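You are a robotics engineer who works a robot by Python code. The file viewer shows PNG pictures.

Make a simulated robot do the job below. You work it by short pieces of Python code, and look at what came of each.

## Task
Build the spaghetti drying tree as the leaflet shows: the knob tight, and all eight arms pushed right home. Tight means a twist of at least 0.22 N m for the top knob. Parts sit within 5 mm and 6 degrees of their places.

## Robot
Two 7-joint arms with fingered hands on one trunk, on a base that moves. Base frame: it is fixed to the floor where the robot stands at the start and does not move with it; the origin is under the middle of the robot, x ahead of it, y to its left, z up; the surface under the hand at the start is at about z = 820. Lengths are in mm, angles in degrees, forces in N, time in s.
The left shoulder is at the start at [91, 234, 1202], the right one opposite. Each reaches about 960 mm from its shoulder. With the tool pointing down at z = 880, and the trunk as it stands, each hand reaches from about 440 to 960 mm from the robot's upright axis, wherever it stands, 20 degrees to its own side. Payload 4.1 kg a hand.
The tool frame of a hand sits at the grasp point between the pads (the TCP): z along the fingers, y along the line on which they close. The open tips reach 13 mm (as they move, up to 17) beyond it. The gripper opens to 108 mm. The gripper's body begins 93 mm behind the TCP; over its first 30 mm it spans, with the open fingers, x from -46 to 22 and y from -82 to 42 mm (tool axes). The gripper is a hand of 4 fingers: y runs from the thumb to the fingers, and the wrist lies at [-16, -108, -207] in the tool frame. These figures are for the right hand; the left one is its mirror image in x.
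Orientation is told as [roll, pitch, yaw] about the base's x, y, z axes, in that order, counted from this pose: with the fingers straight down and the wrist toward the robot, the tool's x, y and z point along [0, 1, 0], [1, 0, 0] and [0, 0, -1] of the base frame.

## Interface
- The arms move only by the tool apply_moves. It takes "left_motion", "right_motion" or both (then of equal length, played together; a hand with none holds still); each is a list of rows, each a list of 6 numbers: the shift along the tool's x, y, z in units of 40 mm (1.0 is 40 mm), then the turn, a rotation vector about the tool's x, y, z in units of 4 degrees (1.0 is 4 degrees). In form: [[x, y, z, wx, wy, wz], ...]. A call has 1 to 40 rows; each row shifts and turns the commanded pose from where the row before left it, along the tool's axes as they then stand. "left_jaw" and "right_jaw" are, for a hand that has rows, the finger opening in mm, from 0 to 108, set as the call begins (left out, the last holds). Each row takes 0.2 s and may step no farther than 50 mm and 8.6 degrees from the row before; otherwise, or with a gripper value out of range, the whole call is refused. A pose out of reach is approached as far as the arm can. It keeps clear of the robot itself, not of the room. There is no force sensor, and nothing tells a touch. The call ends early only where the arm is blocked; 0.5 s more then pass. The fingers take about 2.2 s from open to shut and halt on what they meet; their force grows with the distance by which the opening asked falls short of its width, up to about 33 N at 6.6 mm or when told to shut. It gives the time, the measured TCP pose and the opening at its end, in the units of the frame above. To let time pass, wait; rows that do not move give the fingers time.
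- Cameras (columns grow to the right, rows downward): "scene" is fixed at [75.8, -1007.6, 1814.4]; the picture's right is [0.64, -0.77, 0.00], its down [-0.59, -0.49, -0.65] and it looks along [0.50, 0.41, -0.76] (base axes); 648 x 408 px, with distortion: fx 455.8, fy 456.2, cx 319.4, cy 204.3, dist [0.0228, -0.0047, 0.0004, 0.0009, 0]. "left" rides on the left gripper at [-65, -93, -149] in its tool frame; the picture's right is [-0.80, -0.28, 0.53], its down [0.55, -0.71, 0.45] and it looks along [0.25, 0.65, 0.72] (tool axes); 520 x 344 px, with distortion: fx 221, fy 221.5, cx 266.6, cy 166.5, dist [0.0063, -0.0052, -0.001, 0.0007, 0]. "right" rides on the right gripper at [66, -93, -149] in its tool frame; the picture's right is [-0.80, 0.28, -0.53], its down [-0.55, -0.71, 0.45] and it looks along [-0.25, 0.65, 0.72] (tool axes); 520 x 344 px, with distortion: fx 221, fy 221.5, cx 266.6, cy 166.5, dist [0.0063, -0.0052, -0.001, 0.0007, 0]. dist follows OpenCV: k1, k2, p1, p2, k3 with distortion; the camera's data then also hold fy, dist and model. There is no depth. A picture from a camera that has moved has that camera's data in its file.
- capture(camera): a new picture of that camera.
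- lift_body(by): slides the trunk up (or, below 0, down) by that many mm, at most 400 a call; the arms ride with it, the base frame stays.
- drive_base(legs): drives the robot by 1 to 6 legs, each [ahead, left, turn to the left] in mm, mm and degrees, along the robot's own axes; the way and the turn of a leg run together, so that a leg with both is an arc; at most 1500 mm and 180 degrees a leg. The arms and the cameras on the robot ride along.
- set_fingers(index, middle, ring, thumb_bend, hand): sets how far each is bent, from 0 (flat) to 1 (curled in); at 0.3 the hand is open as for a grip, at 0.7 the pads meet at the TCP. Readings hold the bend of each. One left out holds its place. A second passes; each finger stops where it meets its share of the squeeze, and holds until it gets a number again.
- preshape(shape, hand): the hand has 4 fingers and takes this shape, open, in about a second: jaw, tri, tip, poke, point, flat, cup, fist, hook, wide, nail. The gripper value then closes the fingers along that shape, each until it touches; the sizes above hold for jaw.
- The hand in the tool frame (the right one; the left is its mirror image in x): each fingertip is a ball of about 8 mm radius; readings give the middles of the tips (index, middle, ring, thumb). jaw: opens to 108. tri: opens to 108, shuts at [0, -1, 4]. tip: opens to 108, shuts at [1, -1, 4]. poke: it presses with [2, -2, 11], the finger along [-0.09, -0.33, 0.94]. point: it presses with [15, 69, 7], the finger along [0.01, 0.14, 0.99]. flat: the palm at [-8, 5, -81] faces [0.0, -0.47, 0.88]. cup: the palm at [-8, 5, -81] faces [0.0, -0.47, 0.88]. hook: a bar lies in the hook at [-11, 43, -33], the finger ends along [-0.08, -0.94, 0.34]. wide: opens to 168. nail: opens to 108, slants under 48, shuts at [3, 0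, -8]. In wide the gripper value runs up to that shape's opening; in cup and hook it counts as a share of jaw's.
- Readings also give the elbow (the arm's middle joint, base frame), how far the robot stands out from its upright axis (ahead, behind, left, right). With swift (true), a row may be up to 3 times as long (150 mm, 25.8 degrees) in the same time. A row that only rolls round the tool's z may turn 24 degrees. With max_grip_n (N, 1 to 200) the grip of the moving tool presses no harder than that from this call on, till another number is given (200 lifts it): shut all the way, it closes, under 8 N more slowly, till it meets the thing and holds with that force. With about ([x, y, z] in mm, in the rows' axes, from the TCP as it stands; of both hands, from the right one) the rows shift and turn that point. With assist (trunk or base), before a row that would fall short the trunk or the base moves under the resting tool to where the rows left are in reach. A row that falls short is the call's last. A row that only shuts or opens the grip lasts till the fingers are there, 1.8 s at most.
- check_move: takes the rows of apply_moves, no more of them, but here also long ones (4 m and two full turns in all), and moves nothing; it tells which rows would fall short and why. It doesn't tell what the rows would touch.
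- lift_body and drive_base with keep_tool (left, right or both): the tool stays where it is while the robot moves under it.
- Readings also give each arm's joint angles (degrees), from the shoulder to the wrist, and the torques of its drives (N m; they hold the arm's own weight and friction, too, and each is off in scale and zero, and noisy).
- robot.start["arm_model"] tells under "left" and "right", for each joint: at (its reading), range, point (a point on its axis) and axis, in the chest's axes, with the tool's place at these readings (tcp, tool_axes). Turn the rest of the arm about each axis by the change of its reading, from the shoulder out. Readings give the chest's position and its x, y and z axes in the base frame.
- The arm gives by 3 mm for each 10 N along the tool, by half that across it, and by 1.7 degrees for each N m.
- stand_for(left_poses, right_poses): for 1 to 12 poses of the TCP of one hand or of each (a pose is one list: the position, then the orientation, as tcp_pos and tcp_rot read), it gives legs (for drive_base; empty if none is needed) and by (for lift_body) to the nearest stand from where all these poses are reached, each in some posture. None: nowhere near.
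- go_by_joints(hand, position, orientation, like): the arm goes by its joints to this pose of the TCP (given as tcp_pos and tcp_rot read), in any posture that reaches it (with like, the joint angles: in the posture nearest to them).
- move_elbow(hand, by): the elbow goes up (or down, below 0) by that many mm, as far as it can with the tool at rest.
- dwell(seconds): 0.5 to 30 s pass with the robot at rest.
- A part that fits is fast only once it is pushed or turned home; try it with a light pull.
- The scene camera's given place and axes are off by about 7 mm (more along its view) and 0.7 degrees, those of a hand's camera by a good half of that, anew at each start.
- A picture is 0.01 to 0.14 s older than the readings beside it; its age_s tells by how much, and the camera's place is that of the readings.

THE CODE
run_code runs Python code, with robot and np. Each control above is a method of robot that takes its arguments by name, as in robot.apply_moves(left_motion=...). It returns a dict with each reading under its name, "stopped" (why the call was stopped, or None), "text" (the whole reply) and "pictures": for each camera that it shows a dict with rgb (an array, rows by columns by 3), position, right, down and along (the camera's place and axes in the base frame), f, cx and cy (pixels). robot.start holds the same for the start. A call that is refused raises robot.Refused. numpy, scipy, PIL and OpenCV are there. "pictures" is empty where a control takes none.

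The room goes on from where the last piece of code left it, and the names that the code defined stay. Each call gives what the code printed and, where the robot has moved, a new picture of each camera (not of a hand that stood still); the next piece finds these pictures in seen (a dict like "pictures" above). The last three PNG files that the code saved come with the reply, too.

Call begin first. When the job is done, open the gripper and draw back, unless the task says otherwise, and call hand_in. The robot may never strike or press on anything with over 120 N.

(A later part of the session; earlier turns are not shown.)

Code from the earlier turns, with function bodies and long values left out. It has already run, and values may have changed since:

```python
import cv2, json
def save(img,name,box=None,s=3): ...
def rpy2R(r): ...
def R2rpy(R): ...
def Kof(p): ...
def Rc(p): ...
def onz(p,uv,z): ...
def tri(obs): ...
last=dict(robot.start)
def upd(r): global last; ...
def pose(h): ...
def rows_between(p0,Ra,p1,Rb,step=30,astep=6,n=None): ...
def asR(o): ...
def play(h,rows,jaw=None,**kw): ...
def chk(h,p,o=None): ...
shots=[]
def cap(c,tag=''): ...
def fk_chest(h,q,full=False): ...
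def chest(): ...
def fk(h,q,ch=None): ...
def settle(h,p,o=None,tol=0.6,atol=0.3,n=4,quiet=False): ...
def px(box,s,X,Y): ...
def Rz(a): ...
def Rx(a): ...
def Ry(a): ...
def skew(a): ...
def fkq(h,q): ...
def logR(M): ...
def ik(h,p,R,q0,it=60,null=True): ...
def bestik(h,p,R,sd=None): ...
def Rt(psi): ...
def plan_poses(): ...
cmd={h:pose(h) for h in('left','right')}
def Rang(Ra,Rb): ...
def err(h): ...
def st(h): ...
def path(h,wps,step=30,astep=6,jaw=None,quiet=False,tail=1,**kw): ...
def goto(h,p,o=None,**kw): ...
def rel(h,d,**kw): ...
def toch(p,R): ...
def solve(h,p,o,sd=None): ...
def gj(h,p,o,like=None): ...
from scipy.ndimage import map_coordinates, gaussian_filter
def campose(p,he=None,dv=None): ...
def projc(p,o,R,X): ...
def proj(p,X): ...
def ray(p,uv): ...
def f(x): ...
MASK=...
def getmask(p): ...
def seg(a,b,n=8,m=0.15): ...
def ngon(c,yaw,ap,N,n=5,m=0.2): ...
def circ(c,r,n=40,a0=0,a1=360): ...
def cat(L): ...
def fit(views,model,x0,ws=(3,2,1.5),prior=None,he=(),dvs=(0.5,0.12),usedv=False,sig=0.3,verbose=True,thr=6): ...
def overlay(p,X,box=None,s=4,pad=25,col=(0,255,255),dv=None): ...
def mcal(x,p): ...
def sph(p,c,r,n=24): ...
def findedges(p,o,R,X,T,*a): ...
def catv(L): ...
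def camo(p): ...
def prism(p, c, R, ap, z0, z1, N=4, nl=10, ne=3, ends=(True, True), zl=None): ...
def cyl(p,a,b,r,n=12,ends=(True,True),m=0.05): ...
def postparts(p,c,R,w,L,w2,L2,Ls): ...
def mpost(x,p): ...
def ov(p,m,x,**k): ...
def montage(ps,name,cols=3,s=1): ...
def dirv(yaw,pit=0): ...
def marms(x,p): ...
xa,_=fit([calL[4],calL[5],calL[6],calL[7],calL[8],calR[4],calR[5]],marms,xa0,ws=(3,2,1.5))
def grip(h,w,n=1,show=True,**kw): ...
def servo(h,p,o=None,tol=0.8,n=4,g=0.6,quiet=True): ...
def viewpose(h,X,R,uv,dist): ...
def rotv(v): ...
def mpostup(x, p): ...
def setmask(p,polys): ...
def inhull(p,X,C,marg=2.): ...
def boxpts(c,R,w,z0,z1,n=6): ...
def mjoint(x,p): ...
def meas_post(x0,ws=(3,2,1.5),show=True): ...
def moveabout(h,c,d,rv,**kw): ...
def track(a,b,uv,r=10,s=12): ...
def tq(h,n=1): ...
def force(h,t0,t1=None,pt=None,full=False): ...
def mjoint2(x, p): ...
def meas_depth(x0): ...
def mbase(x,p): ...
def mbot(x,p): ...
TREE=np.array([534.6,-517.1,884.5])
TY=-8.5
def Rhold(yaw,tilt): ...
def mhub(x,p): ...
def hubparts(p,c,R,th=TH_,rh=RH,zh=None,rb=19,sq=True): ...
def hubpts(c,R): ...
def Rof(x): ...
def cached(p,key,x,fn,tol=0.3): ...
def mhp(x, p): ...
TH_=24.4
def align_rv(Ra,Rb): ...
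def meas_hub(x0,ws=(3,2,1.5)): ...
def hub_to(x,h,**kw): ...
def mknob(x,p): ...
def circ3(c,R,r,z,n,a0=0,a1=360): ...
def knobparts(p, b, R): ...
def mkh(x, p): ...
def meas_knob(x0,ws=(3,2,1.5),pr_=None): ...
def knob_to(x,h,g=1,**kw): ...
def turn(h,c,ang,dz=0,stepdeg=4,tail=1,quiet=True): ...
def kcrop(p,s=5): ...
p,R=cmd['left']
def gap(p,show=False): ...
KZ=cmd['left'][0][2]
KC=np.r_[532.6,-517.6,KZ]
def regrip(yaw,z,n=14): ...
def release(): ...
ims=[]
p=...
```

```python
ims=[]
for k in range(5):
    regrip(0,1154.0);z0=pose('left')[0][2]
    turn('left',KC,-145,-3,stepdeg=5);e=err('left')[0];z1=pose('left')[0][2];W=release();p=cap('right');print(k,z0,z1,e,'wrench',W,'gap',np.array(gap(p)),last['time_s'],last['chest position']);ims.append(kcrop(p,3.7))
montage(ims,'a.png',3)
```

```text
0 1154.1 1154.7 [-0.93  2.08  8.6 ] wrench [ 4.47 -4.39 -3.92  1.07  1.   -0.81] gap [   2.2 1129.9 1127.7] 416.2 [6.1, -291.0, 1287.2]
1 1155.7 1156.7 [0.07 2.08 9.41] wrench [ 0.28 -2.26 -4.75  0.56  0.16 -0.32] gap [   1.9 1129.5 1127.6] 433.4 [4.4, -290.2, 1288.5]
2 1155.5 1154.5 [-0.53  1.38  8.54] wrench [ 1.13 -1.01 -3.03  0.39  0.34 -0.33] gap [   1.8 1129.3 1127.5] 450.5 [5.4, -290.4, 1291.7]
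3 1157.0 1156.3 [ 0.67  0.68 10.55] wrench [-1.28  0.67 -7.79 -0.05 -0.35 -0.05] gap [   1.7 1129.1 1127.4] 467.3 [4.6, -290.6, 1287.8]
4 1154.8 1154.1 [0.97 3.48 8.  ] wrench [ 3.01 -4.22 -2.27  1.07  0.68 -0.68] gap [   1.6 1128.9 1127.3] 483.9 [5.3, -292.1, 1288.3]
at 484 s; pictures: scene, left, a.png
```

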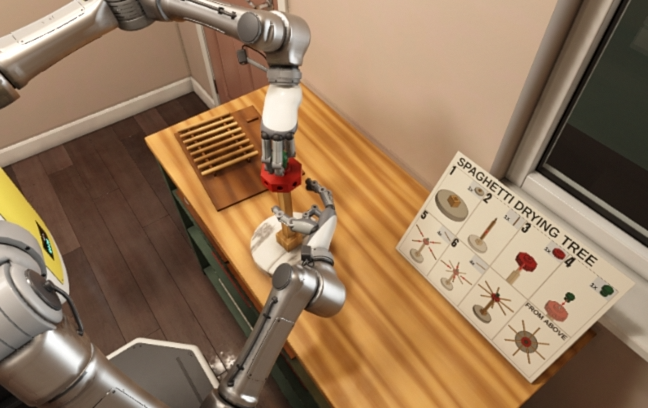

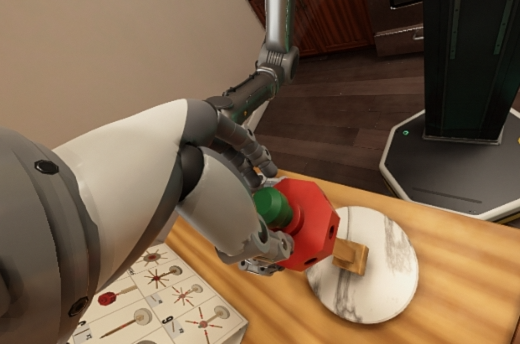

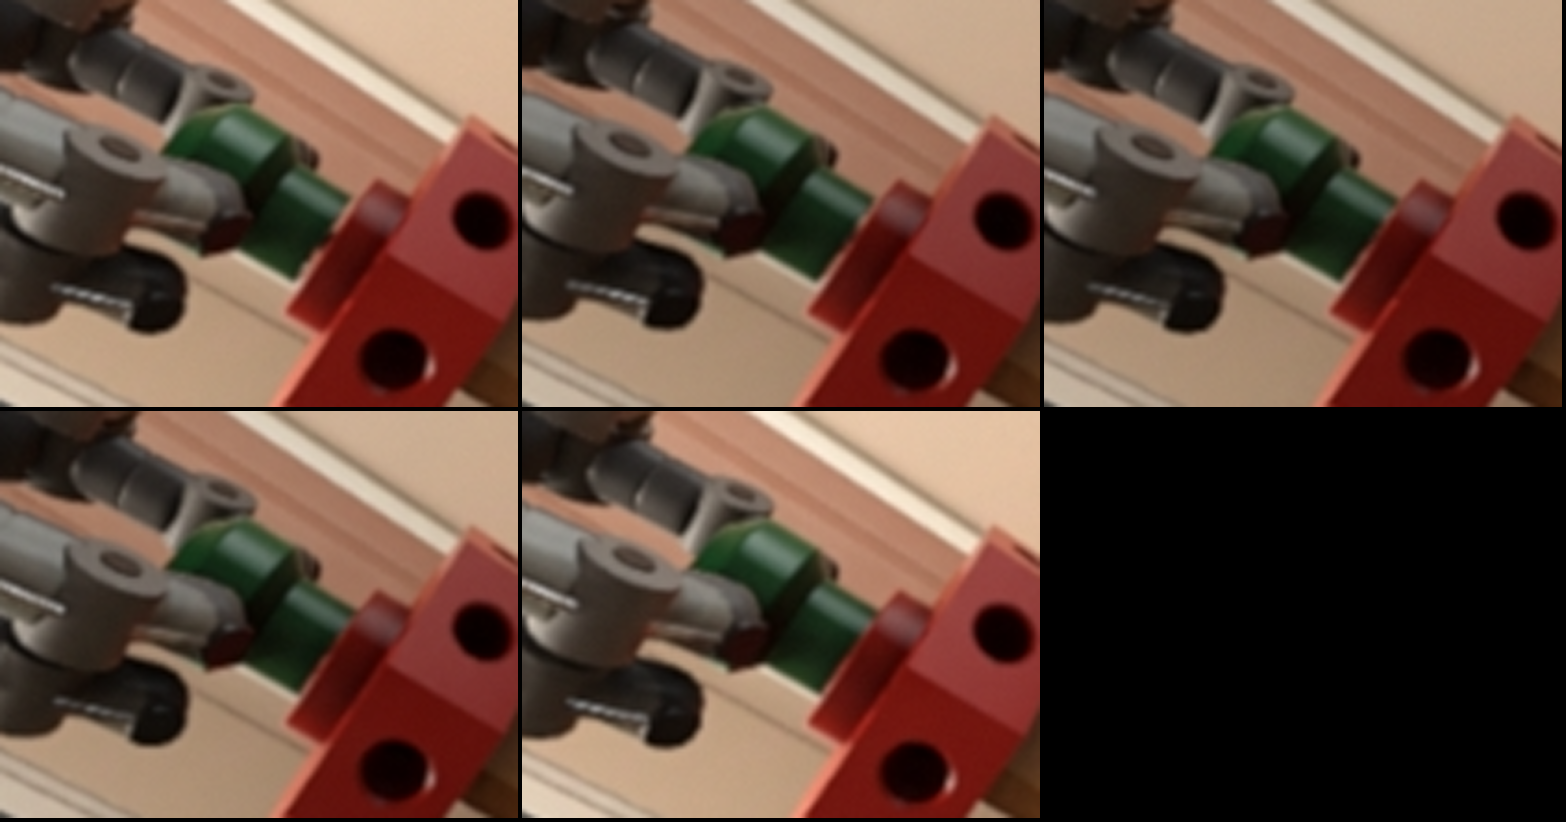

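```python
print(err('left'))
E=[]
for yaw in(-110,-70,-30,-10):
    Rn=rpy2R([0,0,yaw]);goto('left',np.r_[cmd['left'][0][:2],cmd['left'][0][2]],Rn,astep=8,tail=1,quiet=True);E.append(np.r_[err('left')])
print(np.array(E));E=np.mean(E,0)
cmd['left']=(cmd['left'][0]+E[:3],cmd['left'][1])
KC=np.r_[534.0,-517.0,1153.]
def place(yaw,z):
    Rn=rpy2R([0,0,yaw]);goto('left',np.r_[KC[:2],z]-Rn@[1.0,0.0,0],Rn,astep=8,tail=1,quiet=True)
def close(n):
    grip('left',36,1,show=False,max_grip_n=n);grip('left',0,1,show=False,max_grip_n=n);grip('left',0,2,show=False,max_grip_n=n)
place(-10,1153);BASE=[]
for k in range(5):
    turn('left',KC,-20,0,stepdeg=4);BASE.append(tq('left',3));print(err('left')[0],BASE[-1])
def stroke(n):
    place(-10,1153);close(n);print('gripped',last['left_fingertips'],last['left_tcp_pos'])
    for k in range(5):
        turn('left',KC,-20,-0.1,stepdeg=4);T=tq('left',3);print(k,'dT',T-BASE[k],'W',force('left',BASE[k],T,full=True),np.array(last['left_fingertips'])[[0,1,3],0],err('left')[1][2].round(1))
    print('rel',release(),np.array(gap(cap('right'))))
stroke(14);stroke(14)
montage([kcrop(cap('right'),6)],'a.png',1)
```

```text
(array([-0.13,  3.68,  7.6 ]), array([0.16, 0.12, 0.2 ]))
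[[ 0.77  1.98  7.3  -0.19  0.07  0.1 ]
 [ 2.27  1.98  7.3   0.26 -0.12 -0.2 ]
 [-0.63  1.48  6.5   0.24  0.21  0.4 ]
 [-0.93  2.38  7.1   0.06 -0.21  0.1 ]]
[-0.2   0.27 -0.6 ] [17.42  7.17  4.88 -5.41 -1.3  -0.21  0.22]
[ 0.87  0.54 -1.4 ] [19.08  6.45  5.24 -5.34 -1.04 -0.02  0.32]
[-0.86  0.14 -1.6 ] [17.82  5.29  5.81 -5.36 -0.82  0.25  0.3 ]
[ 0.9  0.3 -1.1] [19.59  6.45  6.28 -5.63 -0.81  0.59  0.22]
[ 0.34  0.16 -0.8 ] [21.36  6.38  7.6  -3.84 -0.71  0.61  0.4 ]
gripped [[-8.2, 21.6, 5.6], [9.4, 20.5, 3.5], [26.7, -5.1, -69.4], [1.4, -21.2, 2.5]] [532.6, -518.3, 1153.6]
0 dT [ 0.23  0.21 -0.26  0.55  0.13  0.15  0.05] W [-0.87  2.14  0.23 -0.4   0.06 -0.13] [-8.2  9.4  1.4] 0.4
1 dT [-0.57  0.4   0.38  0.49  0.06  0.23 -0.12] W [-0.34  1.54  0.74 -0.13  0.25 -0.3 ] [-8.2  9.8  1.4] 0.4
2 dT [ 1.15  1.   -0.13  0.57 -0.17  0.43 -0.09] W [-1.68  4.55  1.48 -1.08 -0.21 -0.21] [-8.2  9.8  1.1] 0.5
3 dT [ 0.09 -0.14  0.43  0.48 -0.1   0.19 -0.06] W [-1.92  0.6  -0.22 -0.36 -0.5   0.21] [-10.5   9.8   0.4] 0.4
4 dT [-0.01 -1.66  0.21  1.09  0.4  -0.12 -0.29] W [-0.67 -1.36 -0.4   0.21  0.44 -0.76] [-10.5   9.8   0.4] 0.6
rel [-2.5  -1.13  0.39  0.3  -0.   -0.44] [   1.6 1128.9 1127.3]
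gripped [[-10.0, 21.1, 3.8], [8.8, 20.8, 5.0], [27.0, -6.2, -70.5], [1.6, -22.3, 2.6]] [533.2, -518.1, 1152.1]
0 dT [ 0.26 -0.58  0.91  0.29 -0.11  0.35 -0.01] W [-1.22 -1.21  0.52  0.11  0.02 -0.02] [-9.   9.6  0.7] 0.7
1 dT [-1.11 -0.92  1.09  0.74 -0.01  0.66 -0.01] W [-1.05 -1.52 -0.97 -0.07  0.2  -0.23] [-9.7  9.2  1.2] 0.1
2 dT [-0.67 -2.63  0.58  3.43  0.31  1.22  0.02] W [-5.09  0.77 -1.01  0.15  0.49 -0.46] [-9.1  9.2  0.2] 0.5
3 dT [-2.36 -3.52 -0.43  4.24  1.07 -0.76  0.1 ] W [-5.63  0.71 -2.82  0.75  0.48 -0.47] [-8.8  9.7  0. ] 0.2
4 dT [-1.32 -2.03 -1.64  3.02  1.33 -1.34  0.1 ] W [-4.37  3.06 -1.97  0.36  0.44 -0.47] [-8.4  9.7 -3. ] 0.4
rel [-4.1   1.9  -0.83  0.84  0.48 -0.48] [   1.6 1128.9 1127.3]
at 533 s; pictures: scene, left, a.png
```

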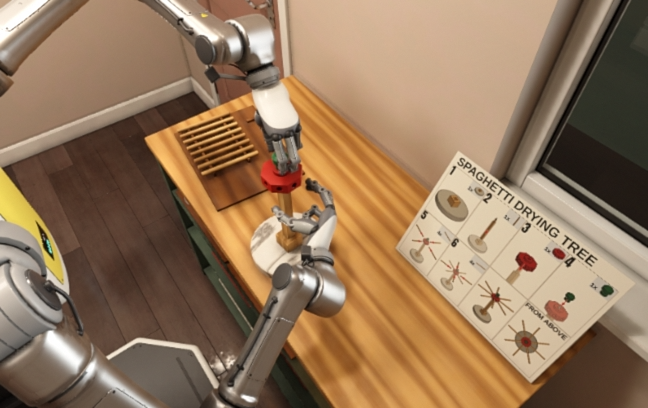

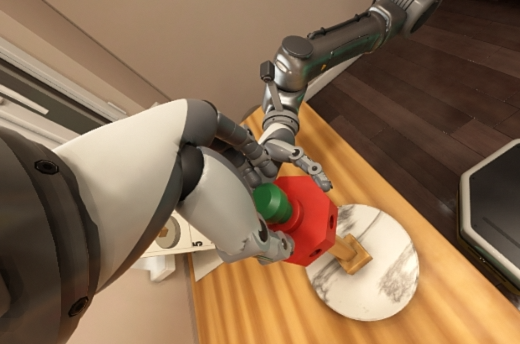

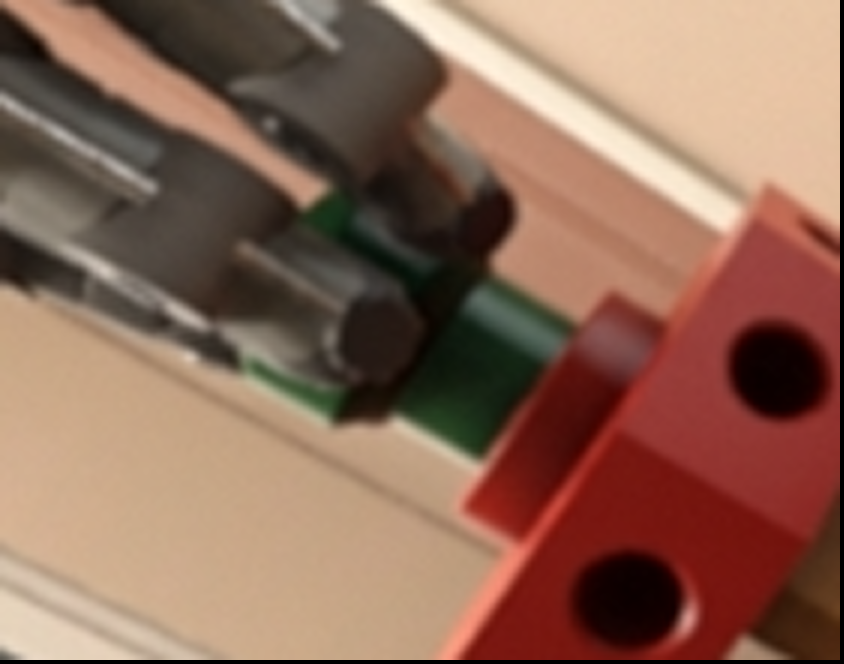

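```python
place(-30,1153);T0=tq('left',6);close(24);T1=tq('left',6);print('gripped',last['left_fingertips'],last['left_tcp_pos'],force('left',T0,T1,full=True))
ims=[]
for k in range(6):
    turn('left',KC,-8,0,stepdeg=2);T=tq('left',3);print(k,T,np.array(last['left_fingertips'])[[0,1,3],:2].ravel(),err('left')[1][2].round(1),last['left_grip_width'])
    p=cap('left');ims.append(cv2.resize(p['rgb'][150:280,230:360],None,fx=4,fy=4,interpolation=cv2.INTER_CUBIC))
T1=tq('left',8)
montage(ims,'a.png',3)
```

```text
gripped [[-10.4, 18.5, 5.3], [8.6, 19.6, 4.0], [27.2, -5.4, -69.6], [0.5, -21.9, 3.4]] [531.4, -516.1, 1152.6] [-1.26  2.03 -0.8  -0.53 -0.39 -0.1 ]
0 [19.01  5.46  5.49 -3.65 -1.12  0.24 -0.01] [-10.4  18.5  10.1  19.1   1.3 -22.3] 0.8 22.4
1 [17.92  4.55  5.97 -3.26 -1.05  0.49  0.02] [-10.4  18.5  10.1  19.1   1.3 -22.3] 0.8 22.5
2 [18.08  6.4   6.11 -3.39 -1.18  0.37  0.02] [ -8.5  20.1  11.5  19.1   1.3 -22.3] 0.8 22.8
3 [19.13  5.28  6.36 -4.   -0.92  0.73  0.08] [ -9.6  20.    9.5  18.5   1.3 -22.3] 0.4 22.4
4 [18.49  4.72  6.52 -3.89 -1.11  0.93  0.16] [ -9.   21.3   9.5  16.4   1.3 -20.6] 0.8 23.1
5 [20.17  6.81  6.52 -5.54 -1.07  0.93  0.24] [ -9.   21.3   9.8  14.8   1.3 -20.6] 0.5 21.9
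at 548 s; pictures: scene, left, a.png
```

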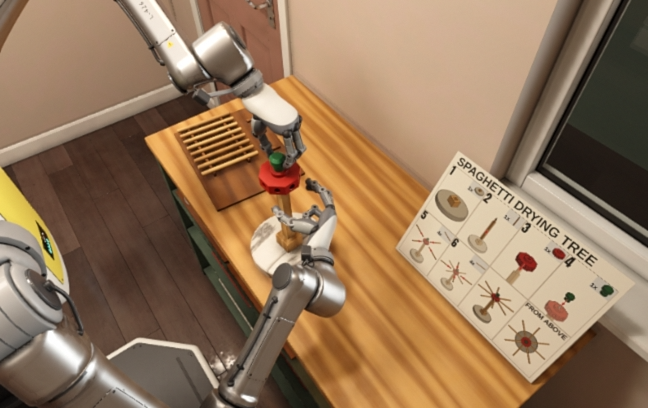

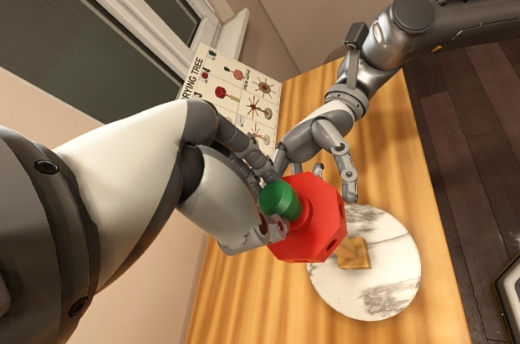

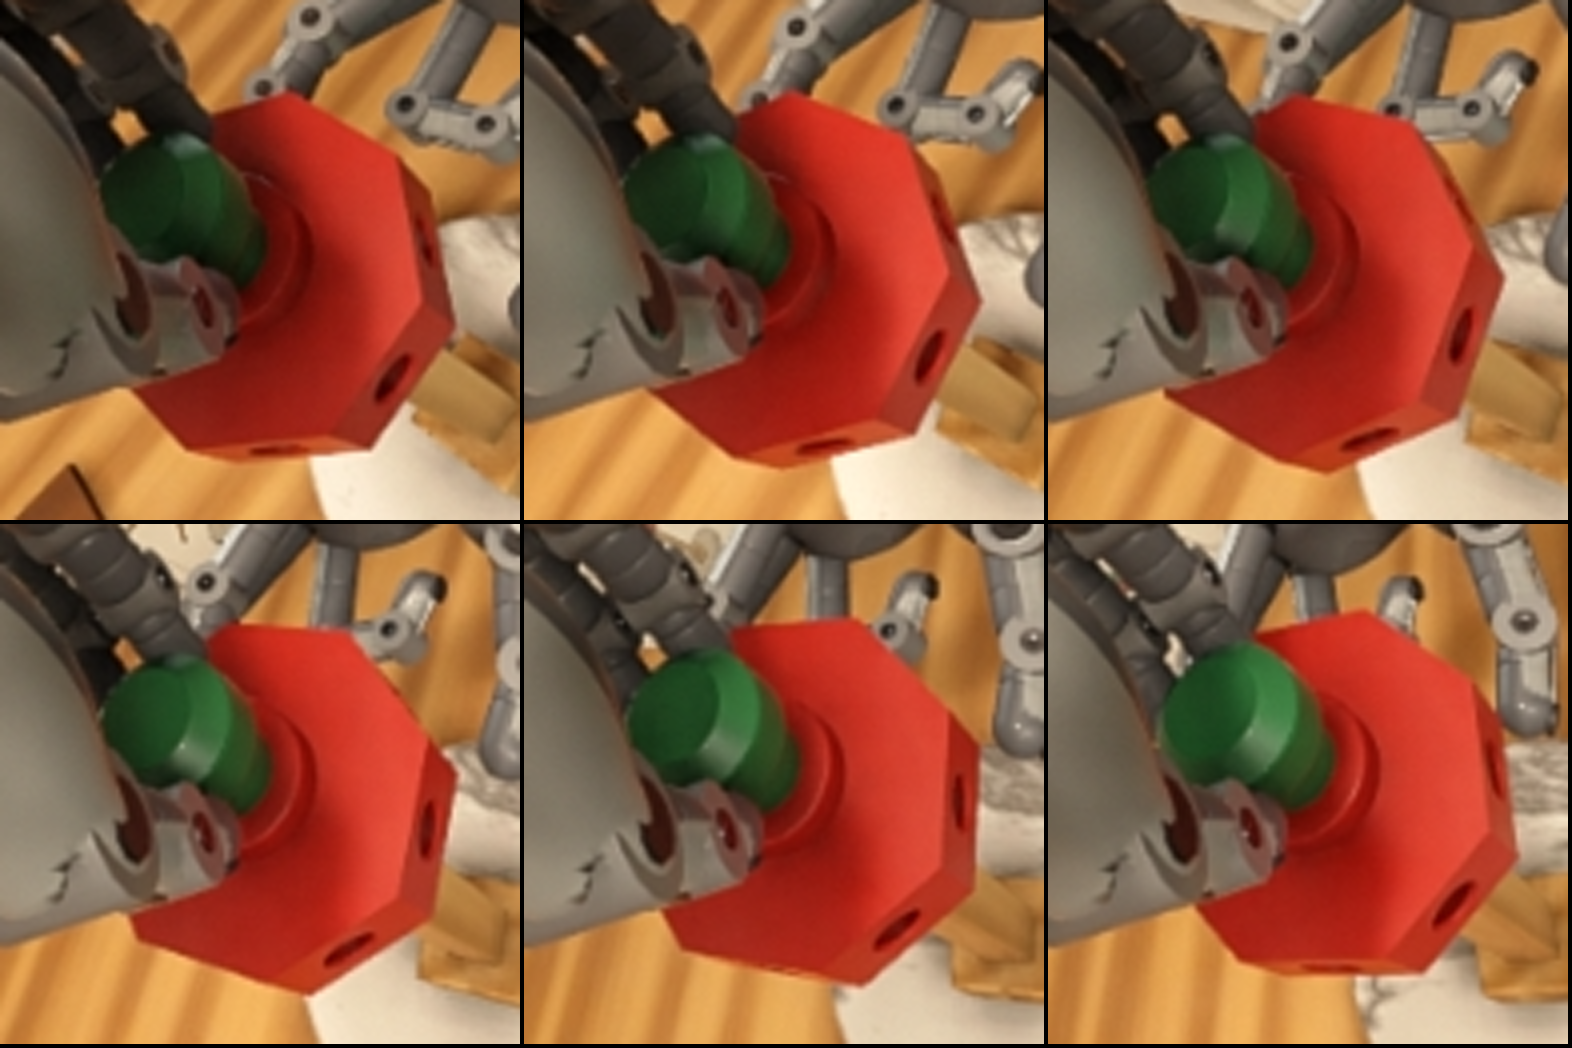

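```python
grip('left',54,1,show=False);grip('left',54,2,show=False);T0=tq('left',8);print(T1-T0,force('left',T0,T1,full=True))
res=[]
for yaw in(-35,-50,-65):
    place(yaw,1153);close(28)
    turn('left',KC,-18,0,stepdeg=2);T1=tq('left',10);tips=np.array(last['left_fingertips'])[[0,1,3],:2].ravel();a1=last['left_tcp_rot']
    grip('left',54,1,show=False);grip('left',54,2,show=False);T0=tq('left',10)
    W=force('left',T0,T1,full=True);a7=fk('left',last['left_joint angles'])[3][6]
    print(yaw,'dT',T1-T0,'W',W,'t7/az',((T1-T0)[6]/a7[2]).round(2),tips,a1,last['left_tcp_rot']);res.append(W)
print(np.mean(res,0),np.array(gap(cap('right'))))
```

```text
[ 1.24  0.85  1.29  0.85 -0.4   0.41 -0.03] [-5.53  3.79  1.12 -1.51 -1.53  0.69]
-35 dT [ 0.41 -0.84  1.32  0.78 -0.36  0.8  -0.25] W [-1.52 -0.7   0.59 -0.2   0.03 -0.5 ] t7/az -0.31 [ -8.5  22.4  10.2  18.5   1.7 -20.3] [0.2, -0.1, -52.1] [0.3, 0.1, -52.9]
-50 dT [ 1.16  0.6   1.26 -0.67 -0.62  0.19 -0.37] W [ 0.27 -0.34  2.01 -0.17 -0.33 -0.3 ] t7/az -0.46 [ -9.2  22.2   9.8  21.9   0.6 -19.3] [0.2, 0.4, -67.2] [0.2, 0.2, -68.1]
-65 dT [ 1.97  0.73  2.05  0.4  -0.4   0.7  -0.27] W [-2.91  1.83  4.04 -0.46 -0.39 -0.23] t7/az -0.34 [ -9.4  21.   11.1  19.1   1.1 -19.5] [-0.1, 0.1, -82.4] [-0.2, 0.1, -83.2]
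[-1.39  0.26  2.21 -0.28 -0.23 -0.34] [   1.7 1127.4 1125.7]
at 578 s; pictures: scene, left
```

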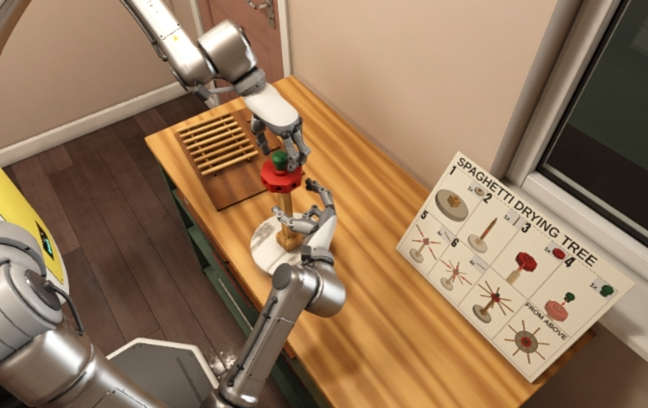

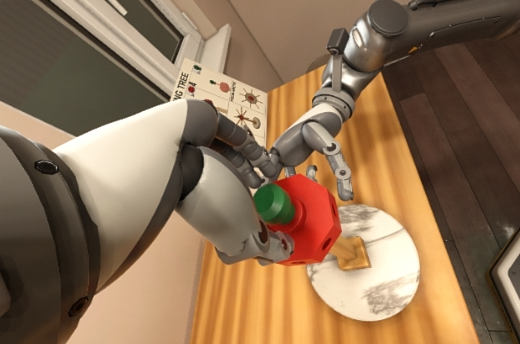

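```python
rel('left',[0,0,55],step=15)
goto('left',viewpose('left',np.r_[TREE[:2],1115],[0,0,-30],(375,165),235)[0]+[0,0,12],[0,0,-30],tail=2)
Rh=Rhold(TY,12);PH=np.r_[TREE[:2],1025]
goto('right',PH-Rh[:,2]*30,Rh,step=10,astep=3,tail=2);grip('right',50,2)
def knobpts(c,R): return np.vstack([circ3(c,R,16.8,z,12)[0] for z in(28,41)]+[circ3(c,R,12,10,12)[0],circ3(c,R,11,47,12)[0],circ3(c,R,19,10,12)[0],circ3(c,R,19,0,12)[0]])
def treeparts(x,p):
    R=Rof(x[3:6]);c=np.array(x[:3]);o=camo(p);az=np.degrees(np.arctan2(o[1]-c[1],o[0]-c[0]))-x[5]
    X,T,v=catv(hubparts(p,c,R,TH_,6.1,-12.2,sq=False));X2,T2,v2=catv(prism(p,c,R,10.95,-TH_-150,-TH_,nl=14,ends=(False,False),zl=(-TH_-70,-TH_-3)))
    def occ():
        above=(o-c)@R[:,2]>0
        if above: return np.r_[~inhull(p,X,knobpts(c,R),2),~inhull(p,X2,hubpts(c,R),2)]
        return np.r_[~inhull(p,X,boxpts(c,R,11,-150,-TH_),2),~inhull(p,X2,hubpts(c,R)[1::2],-0.1)|True]
    return np.vstack([X,X2]),np.vstack([T,T2]),np.r_[v,v2]&cached(p,'_otr',x[:6],occ)
MR50=[(520,170),(355,101),(323,104),(262,150),(245,175),(255,192),(275,205),(235,225),(225,262),(252,285),(310,282),(370,239),(418,307),(467,344),(520,344)]
pl,pr=cap('left'),cap('right');setmask(pl,[MASK['left']]);setmask(pr,[MR50])
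x,sd=fit([pl,pr],treeparts,[534.5,-517,1115,0,0,TY],ws=(4,3,2,1.5),prior=[4,4,2,1,1,3],usedv=True,dvs=(0.7,0.2));XT=x[:6];pl['dv']=x[6:12];pr['dv']=x[12:18];print(x[6:])
montage([ov(pl,treeparts,XT,s=4),ov(pr,treeparts,XT,s=4,pad=50)],'a.png',2)
```

```text
left pos [532.9, -517.8, 1207.0] rot [-0.2, 0.1, -83.2] err [-0.1 -0.7 -1. ] [ 0.1  0.2 -0.2] w 54.1 q [ 124   42 -106  111  108  -26   19] t 579.8
left pos [577.4, -433.4, 1179.8] rot [0.0, 0.1, -29.7] err [ 2.1  0.2 -2. ] [0.  0.1 0.3] w 54.1 q [ 128   46 -120  125   64  -44  103] t 582.0
right pos [530.0, -546.8, 1019.9] rot [102.4, 0.0, -8.5] err [-0.3 -0.7  1.1] [ 0.4 -0.1  0. ] w 78.9 q [  6  20  -1 107 106 -48  26] t 583.5
right w 49.1 tips [[8.6, 32.4, 4.7], [-8.4, 31.8, 4.0], [-26.7, -8.1, -60.3], [-3.0, -32.9, 3.0]] bend [0.52, 0.52, 0.95, 0.51]
x [ 534.38 -518.72 1114.76   -0.51    0.35  -10.92] 
sd [0.54 0.55 0.52 0.19 0.18 0.21] 
n [42, 94] med px [0.11, 0.15]
[ 0.69  0.7   1.37 -0.17 -0.05  0.19 -0.68 -0.65 -1.34  0.13 -0.03 -0.11]
at 585 s; pictures: scene, right, left, a.png
```

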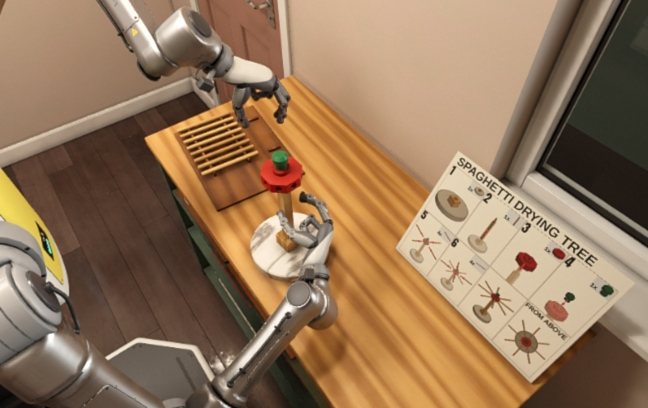

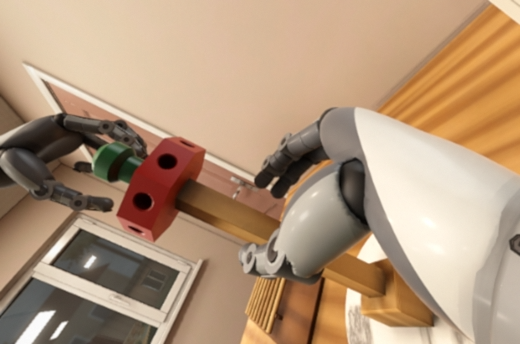

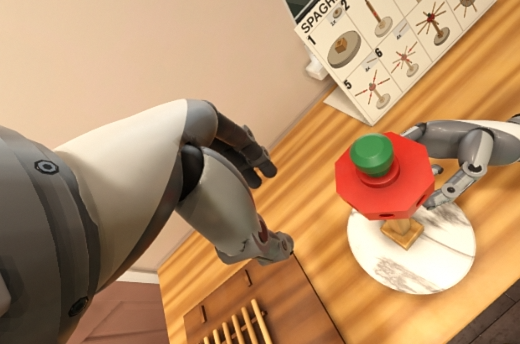

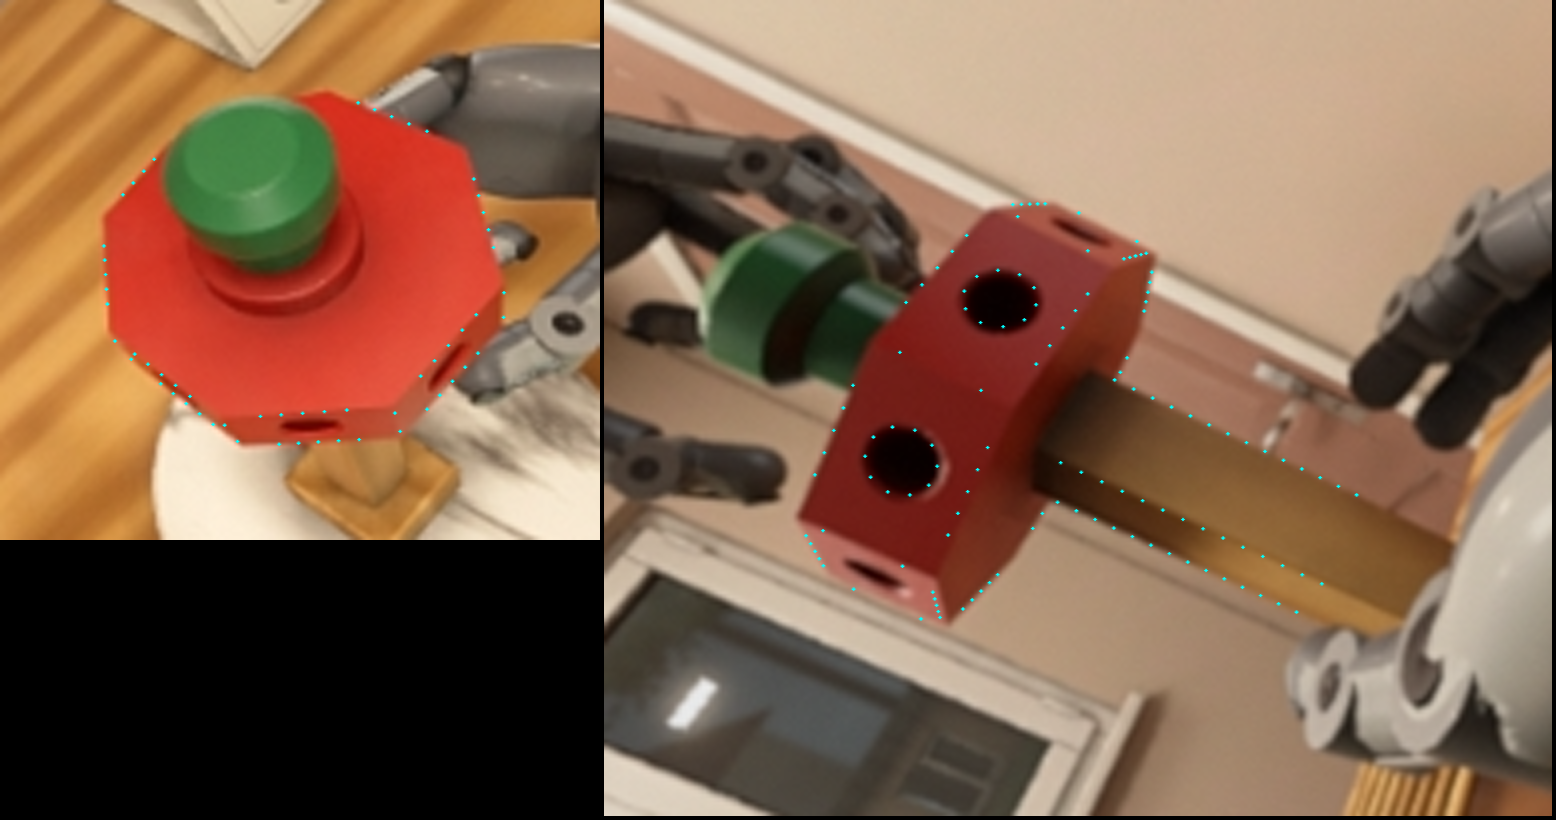

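```python
Rh=Rhold(-10.3,12);PH=XT[:3]+Rof(XT[3:6])[:,2]*(-89.5)-Rh[:,2]*2.5;print(PH)
goto('right',PH,Rh,step=6,astep=2,tail=2);e=err('right')[0]
if np.linalg.norm(e)>1.2: goto('right',PH-0.6*e,tail=2)
TR0=tq('right',5)
grip('right',26,1,max_grip_n=8);grip('right',0,1,max_grip_n=8);grip('right',0,3,max_grip_n=26);grip('right',0,2);print(force('right',TR0,tq('right',3)))
DOW=[(xa[3+3*i],xa[4+3*i],xa[5+3*i]) for i in range(8)]
def pickpose(i,off):
    c=np.r_[DOW[i][:2],850.3];R=rpy2R([0,0,DOW[i][2]-90]);return c+R[:,0]*off,R
P_,R_=pickpose(0,-20)
grip('left',26,1)
print(solve('left',P_,R_,[[50,65,-50,90,110,-70,-60]]))
path('left',[([630,-300,1160],[0,0,-70]),(P_+[0,0,130],R_)],step=25,astep=5)
goto('left',P_+[0,0,35]+R_[:,1]*4,step=15,tail=2);grip('left',26,1)
pl=cap('left');save(pl['rgb'],'a.png',(130,60,520,344),3.5)
```

```text
[ 533.4  -521.93 1024.74]
right pos [532.7, -522.5, 1025.7] rot [102.1, 0.1, -9.9] err [-0.7 -0.6  1. ] [0.1 0.1 0.4] w 49.2 q [  5  18  -5 110 100 -44  30] t 586.4
right pos [534.1, -523.3, 1026.7] rot [102.1, 0.1, -9.9] err [ 0.3 -1.7  2.5] [0.1 0.1 0.4] w 49.2 q [  5  18  -5 110 100 -44  30] t 587.1
right w 25.9 tips [[8.6, 21.3, 4.7], [-10.0, 20.4, 4.4], [-26.7, -8.1, -60.3], [-0.9, -21.6, 2.9]] bend [0.6, 0.6, 0.95, 0.6]
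right w 15.9 tips [[10.1, 15.6, 5.2], [-8.6, 16.8, 3.9], [-26.7, -7.0, -61.2], [-2.1, -17.7, 3.0]] bend [0.63, 0.63, 0.96, 0.64]
right w 12.9 tips [[9.6, 14.9, 4.7], [-10.3, 15.2, 4.7], [-26.8, -4.8, -70.6], [0.4, -16.5, 2.9]] bend [0.64, 0.65, 1.0, 0.64]
right w 12.9 tips [[9.6, 14.9, 4.7], [-10.3, 15.2, 4.7], [-27.2, -4.3, -71.7], [0.4, -16.5, 2.9]] bend [0.64, 0.65, 1.0, 0.64]
[0.08 0.14 0.7 ]
left w 26.2 tips [[-9.1, 19.8, 4.0], [8.4, 21.6, 3.9], [27.9, -7.7, -59.5], [1.0, -21.9, 2.9]] bend [0.6, 0.6, 0.95, 0.6]
(np.float64(48.64718754351475), array([ 44.33,  57.66, -57.89,  95.35, 102.94, -59.85, -64.75]), array([[ 110.04, -145.5 , 1289.67],
       [ 142.26,  -79.61, 1295.52],
       [ 223.28,   -7.48, 1257.78],
       [ 431.14,  136.26, 1163.04],
       [ 510.45,   65.78, 1133.12],
       [ 670.76,  -86.67, 1057.41],
       [ 659.16, -117.68, 1013.39]]))
left pos [616.5, -183.1, 978.6] rot [0.0, -0.2, -110.3] err [-1.3 -0.8 -1.7] [-0.2  0.1  0.1] w 26.4 q [ 82  70 -95 104 132 -46 -69] t 597.6
left pos [616.0, -185.4, 885.8] rot [0.1, 0.2, -110.3] err [-0.4  0.7  0.5] [ 0.2 -0.2  0.1] w 26.4 q [ 73  64 -96  98 128 -41 -74] t 599.9
left w 26.4 tips [[-8.8, 21.2, 4.4], [8.4, 21.6, 3.9], [27.9, -7.7, -59.5], [1.0, -21.9, 2.9]] bend [0.6, 0.6, 0.95, 0.6]
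at 601 s; pictures: scene, right, left, a.png
```

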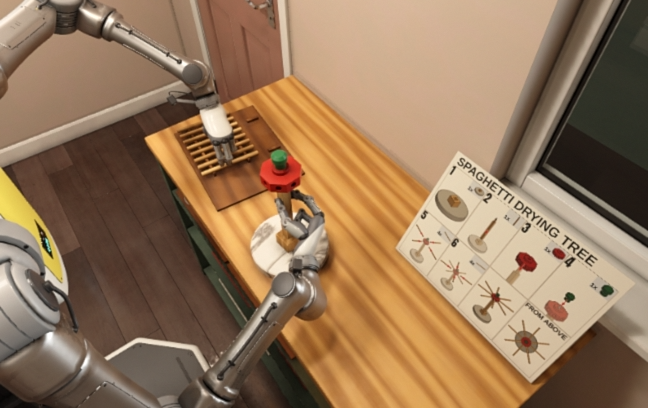

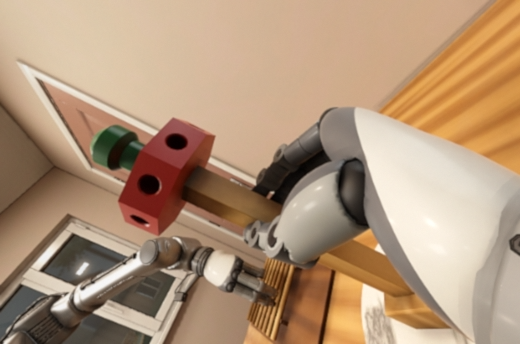

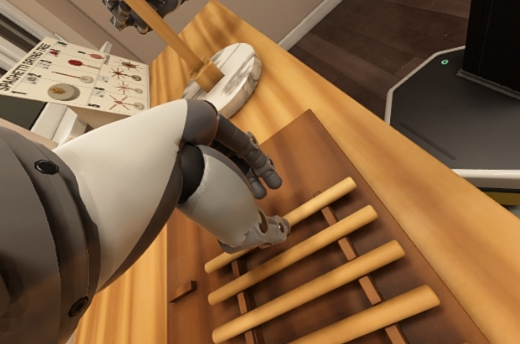

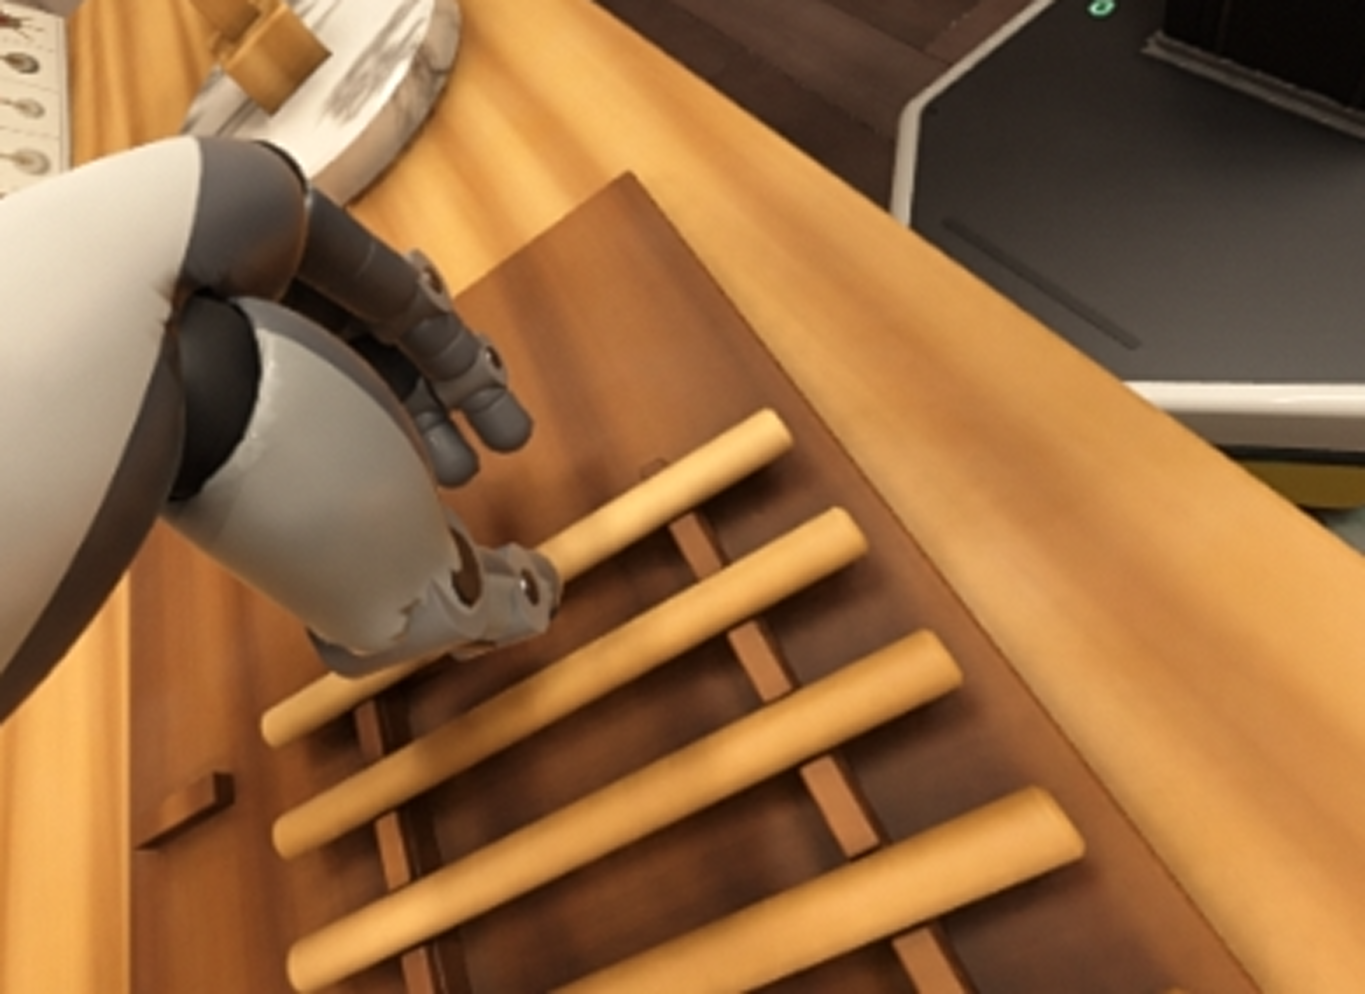

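```python
RD=5.75
MK26=[(0,120),(55,143),(130,106),(190,93),(217,98),(262,135),(284,172),(283,192),(268,202),(266,212),(293,216),(293,244),(232,258),(175,219),(133,272),(68,344),(0,344)]
def locate(i,show=False):
    p=cap('left');setmask(p,[MK26])
    def m(x,p):
        out=[]
        for j in range(i,min(8,i+3)):
            c=np.r_[DOW[j][:2],847.5]+x[:3];d=dirv(DOW[j][2]+x[3]);out+=cyl(p,c-d*90.3,c+d*90.3,RD,14)
        return catv(out)
    x,sd=fit([p],m,[0,0,0,0],ws=(3,2,1.5),prior=[3,3,0.8,.3],verbose=False);print('dowel',i,'offset',x[:4])
    if show: montage([ov(p,m,x[:4],s=3)],'a.png',1)
    return x[:3]
def descend_grip(i,off,d):
    P,R=pickpose(i,off);P=P+d
    grip('left',22,2,show=False);ty=last['left_fingertips'][3][1];sh=-ty-15.5
    goto('left',P+R[:,1]*sh+[0,0,17],R,step=8,tail=1,quiet=True);e=err('left')[0];t0=tq('left',2)
    goto('left',P+R[:,1]*sh-0.7*e,R,step=4,tail=1,quiet=True);F=force('left',t0)
    print('down: off in tool',R.T@(pose('left')[0]-P),'sh',round(sh,1),'F',F,np.array(last['left_fingertips'])[[0,1,3]].ravel())
    if F[2]<-5: return False
    goto('left',cmd['left'][0]-R[:,1]*(R[:,1]@(pose('left')[0]-P)-0.5),R,step=1.5,jaw=13,tail=1,quiet=True,max_grip_n=8)
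    grip('left',0,1,show=False,max_grip_n=8);grip('left',0,3,max_grip_n=GN)
    rel('left',[0,0,25],step=5,tail=1,quiet=True);print('lifted',last['left_grip_width'],np.array(last['left_fingertips'])[[0,1,3]].ravel());return True
GN=16
d=locate(0,True);descend_grip(0,-20,d)
pl=cap('left');save(pl['rgb'],'b.png',(130,60,520,344),3.5)
```

```text
dowel 0 offset [ 0.72 -0.02 -0.38 -0.1 ]
down: off in tool [-0.15  4.26 -0.68] sh 3.0 F [-0.28  0.09 -0.97] [ -9.3  19.1   5.2   9.   19.3   3.8   0.8 -18.5   3.3]
left w 9.5 tips [[-9.1, 11.4, 4.0], [9.1, 10.6, 3.5], [27.5, -4.3, -70.6], [-1.7, -10.8, 2.1]] bend [0.68, 0.68, 1.0, 0.67]
lifted 9.6 [ -9.1  11.4   4.    9.1  10.6   3.5  -1.7 -10.8   2.1]
at 610 s; pictures: scene, left, a.png, b.png
```

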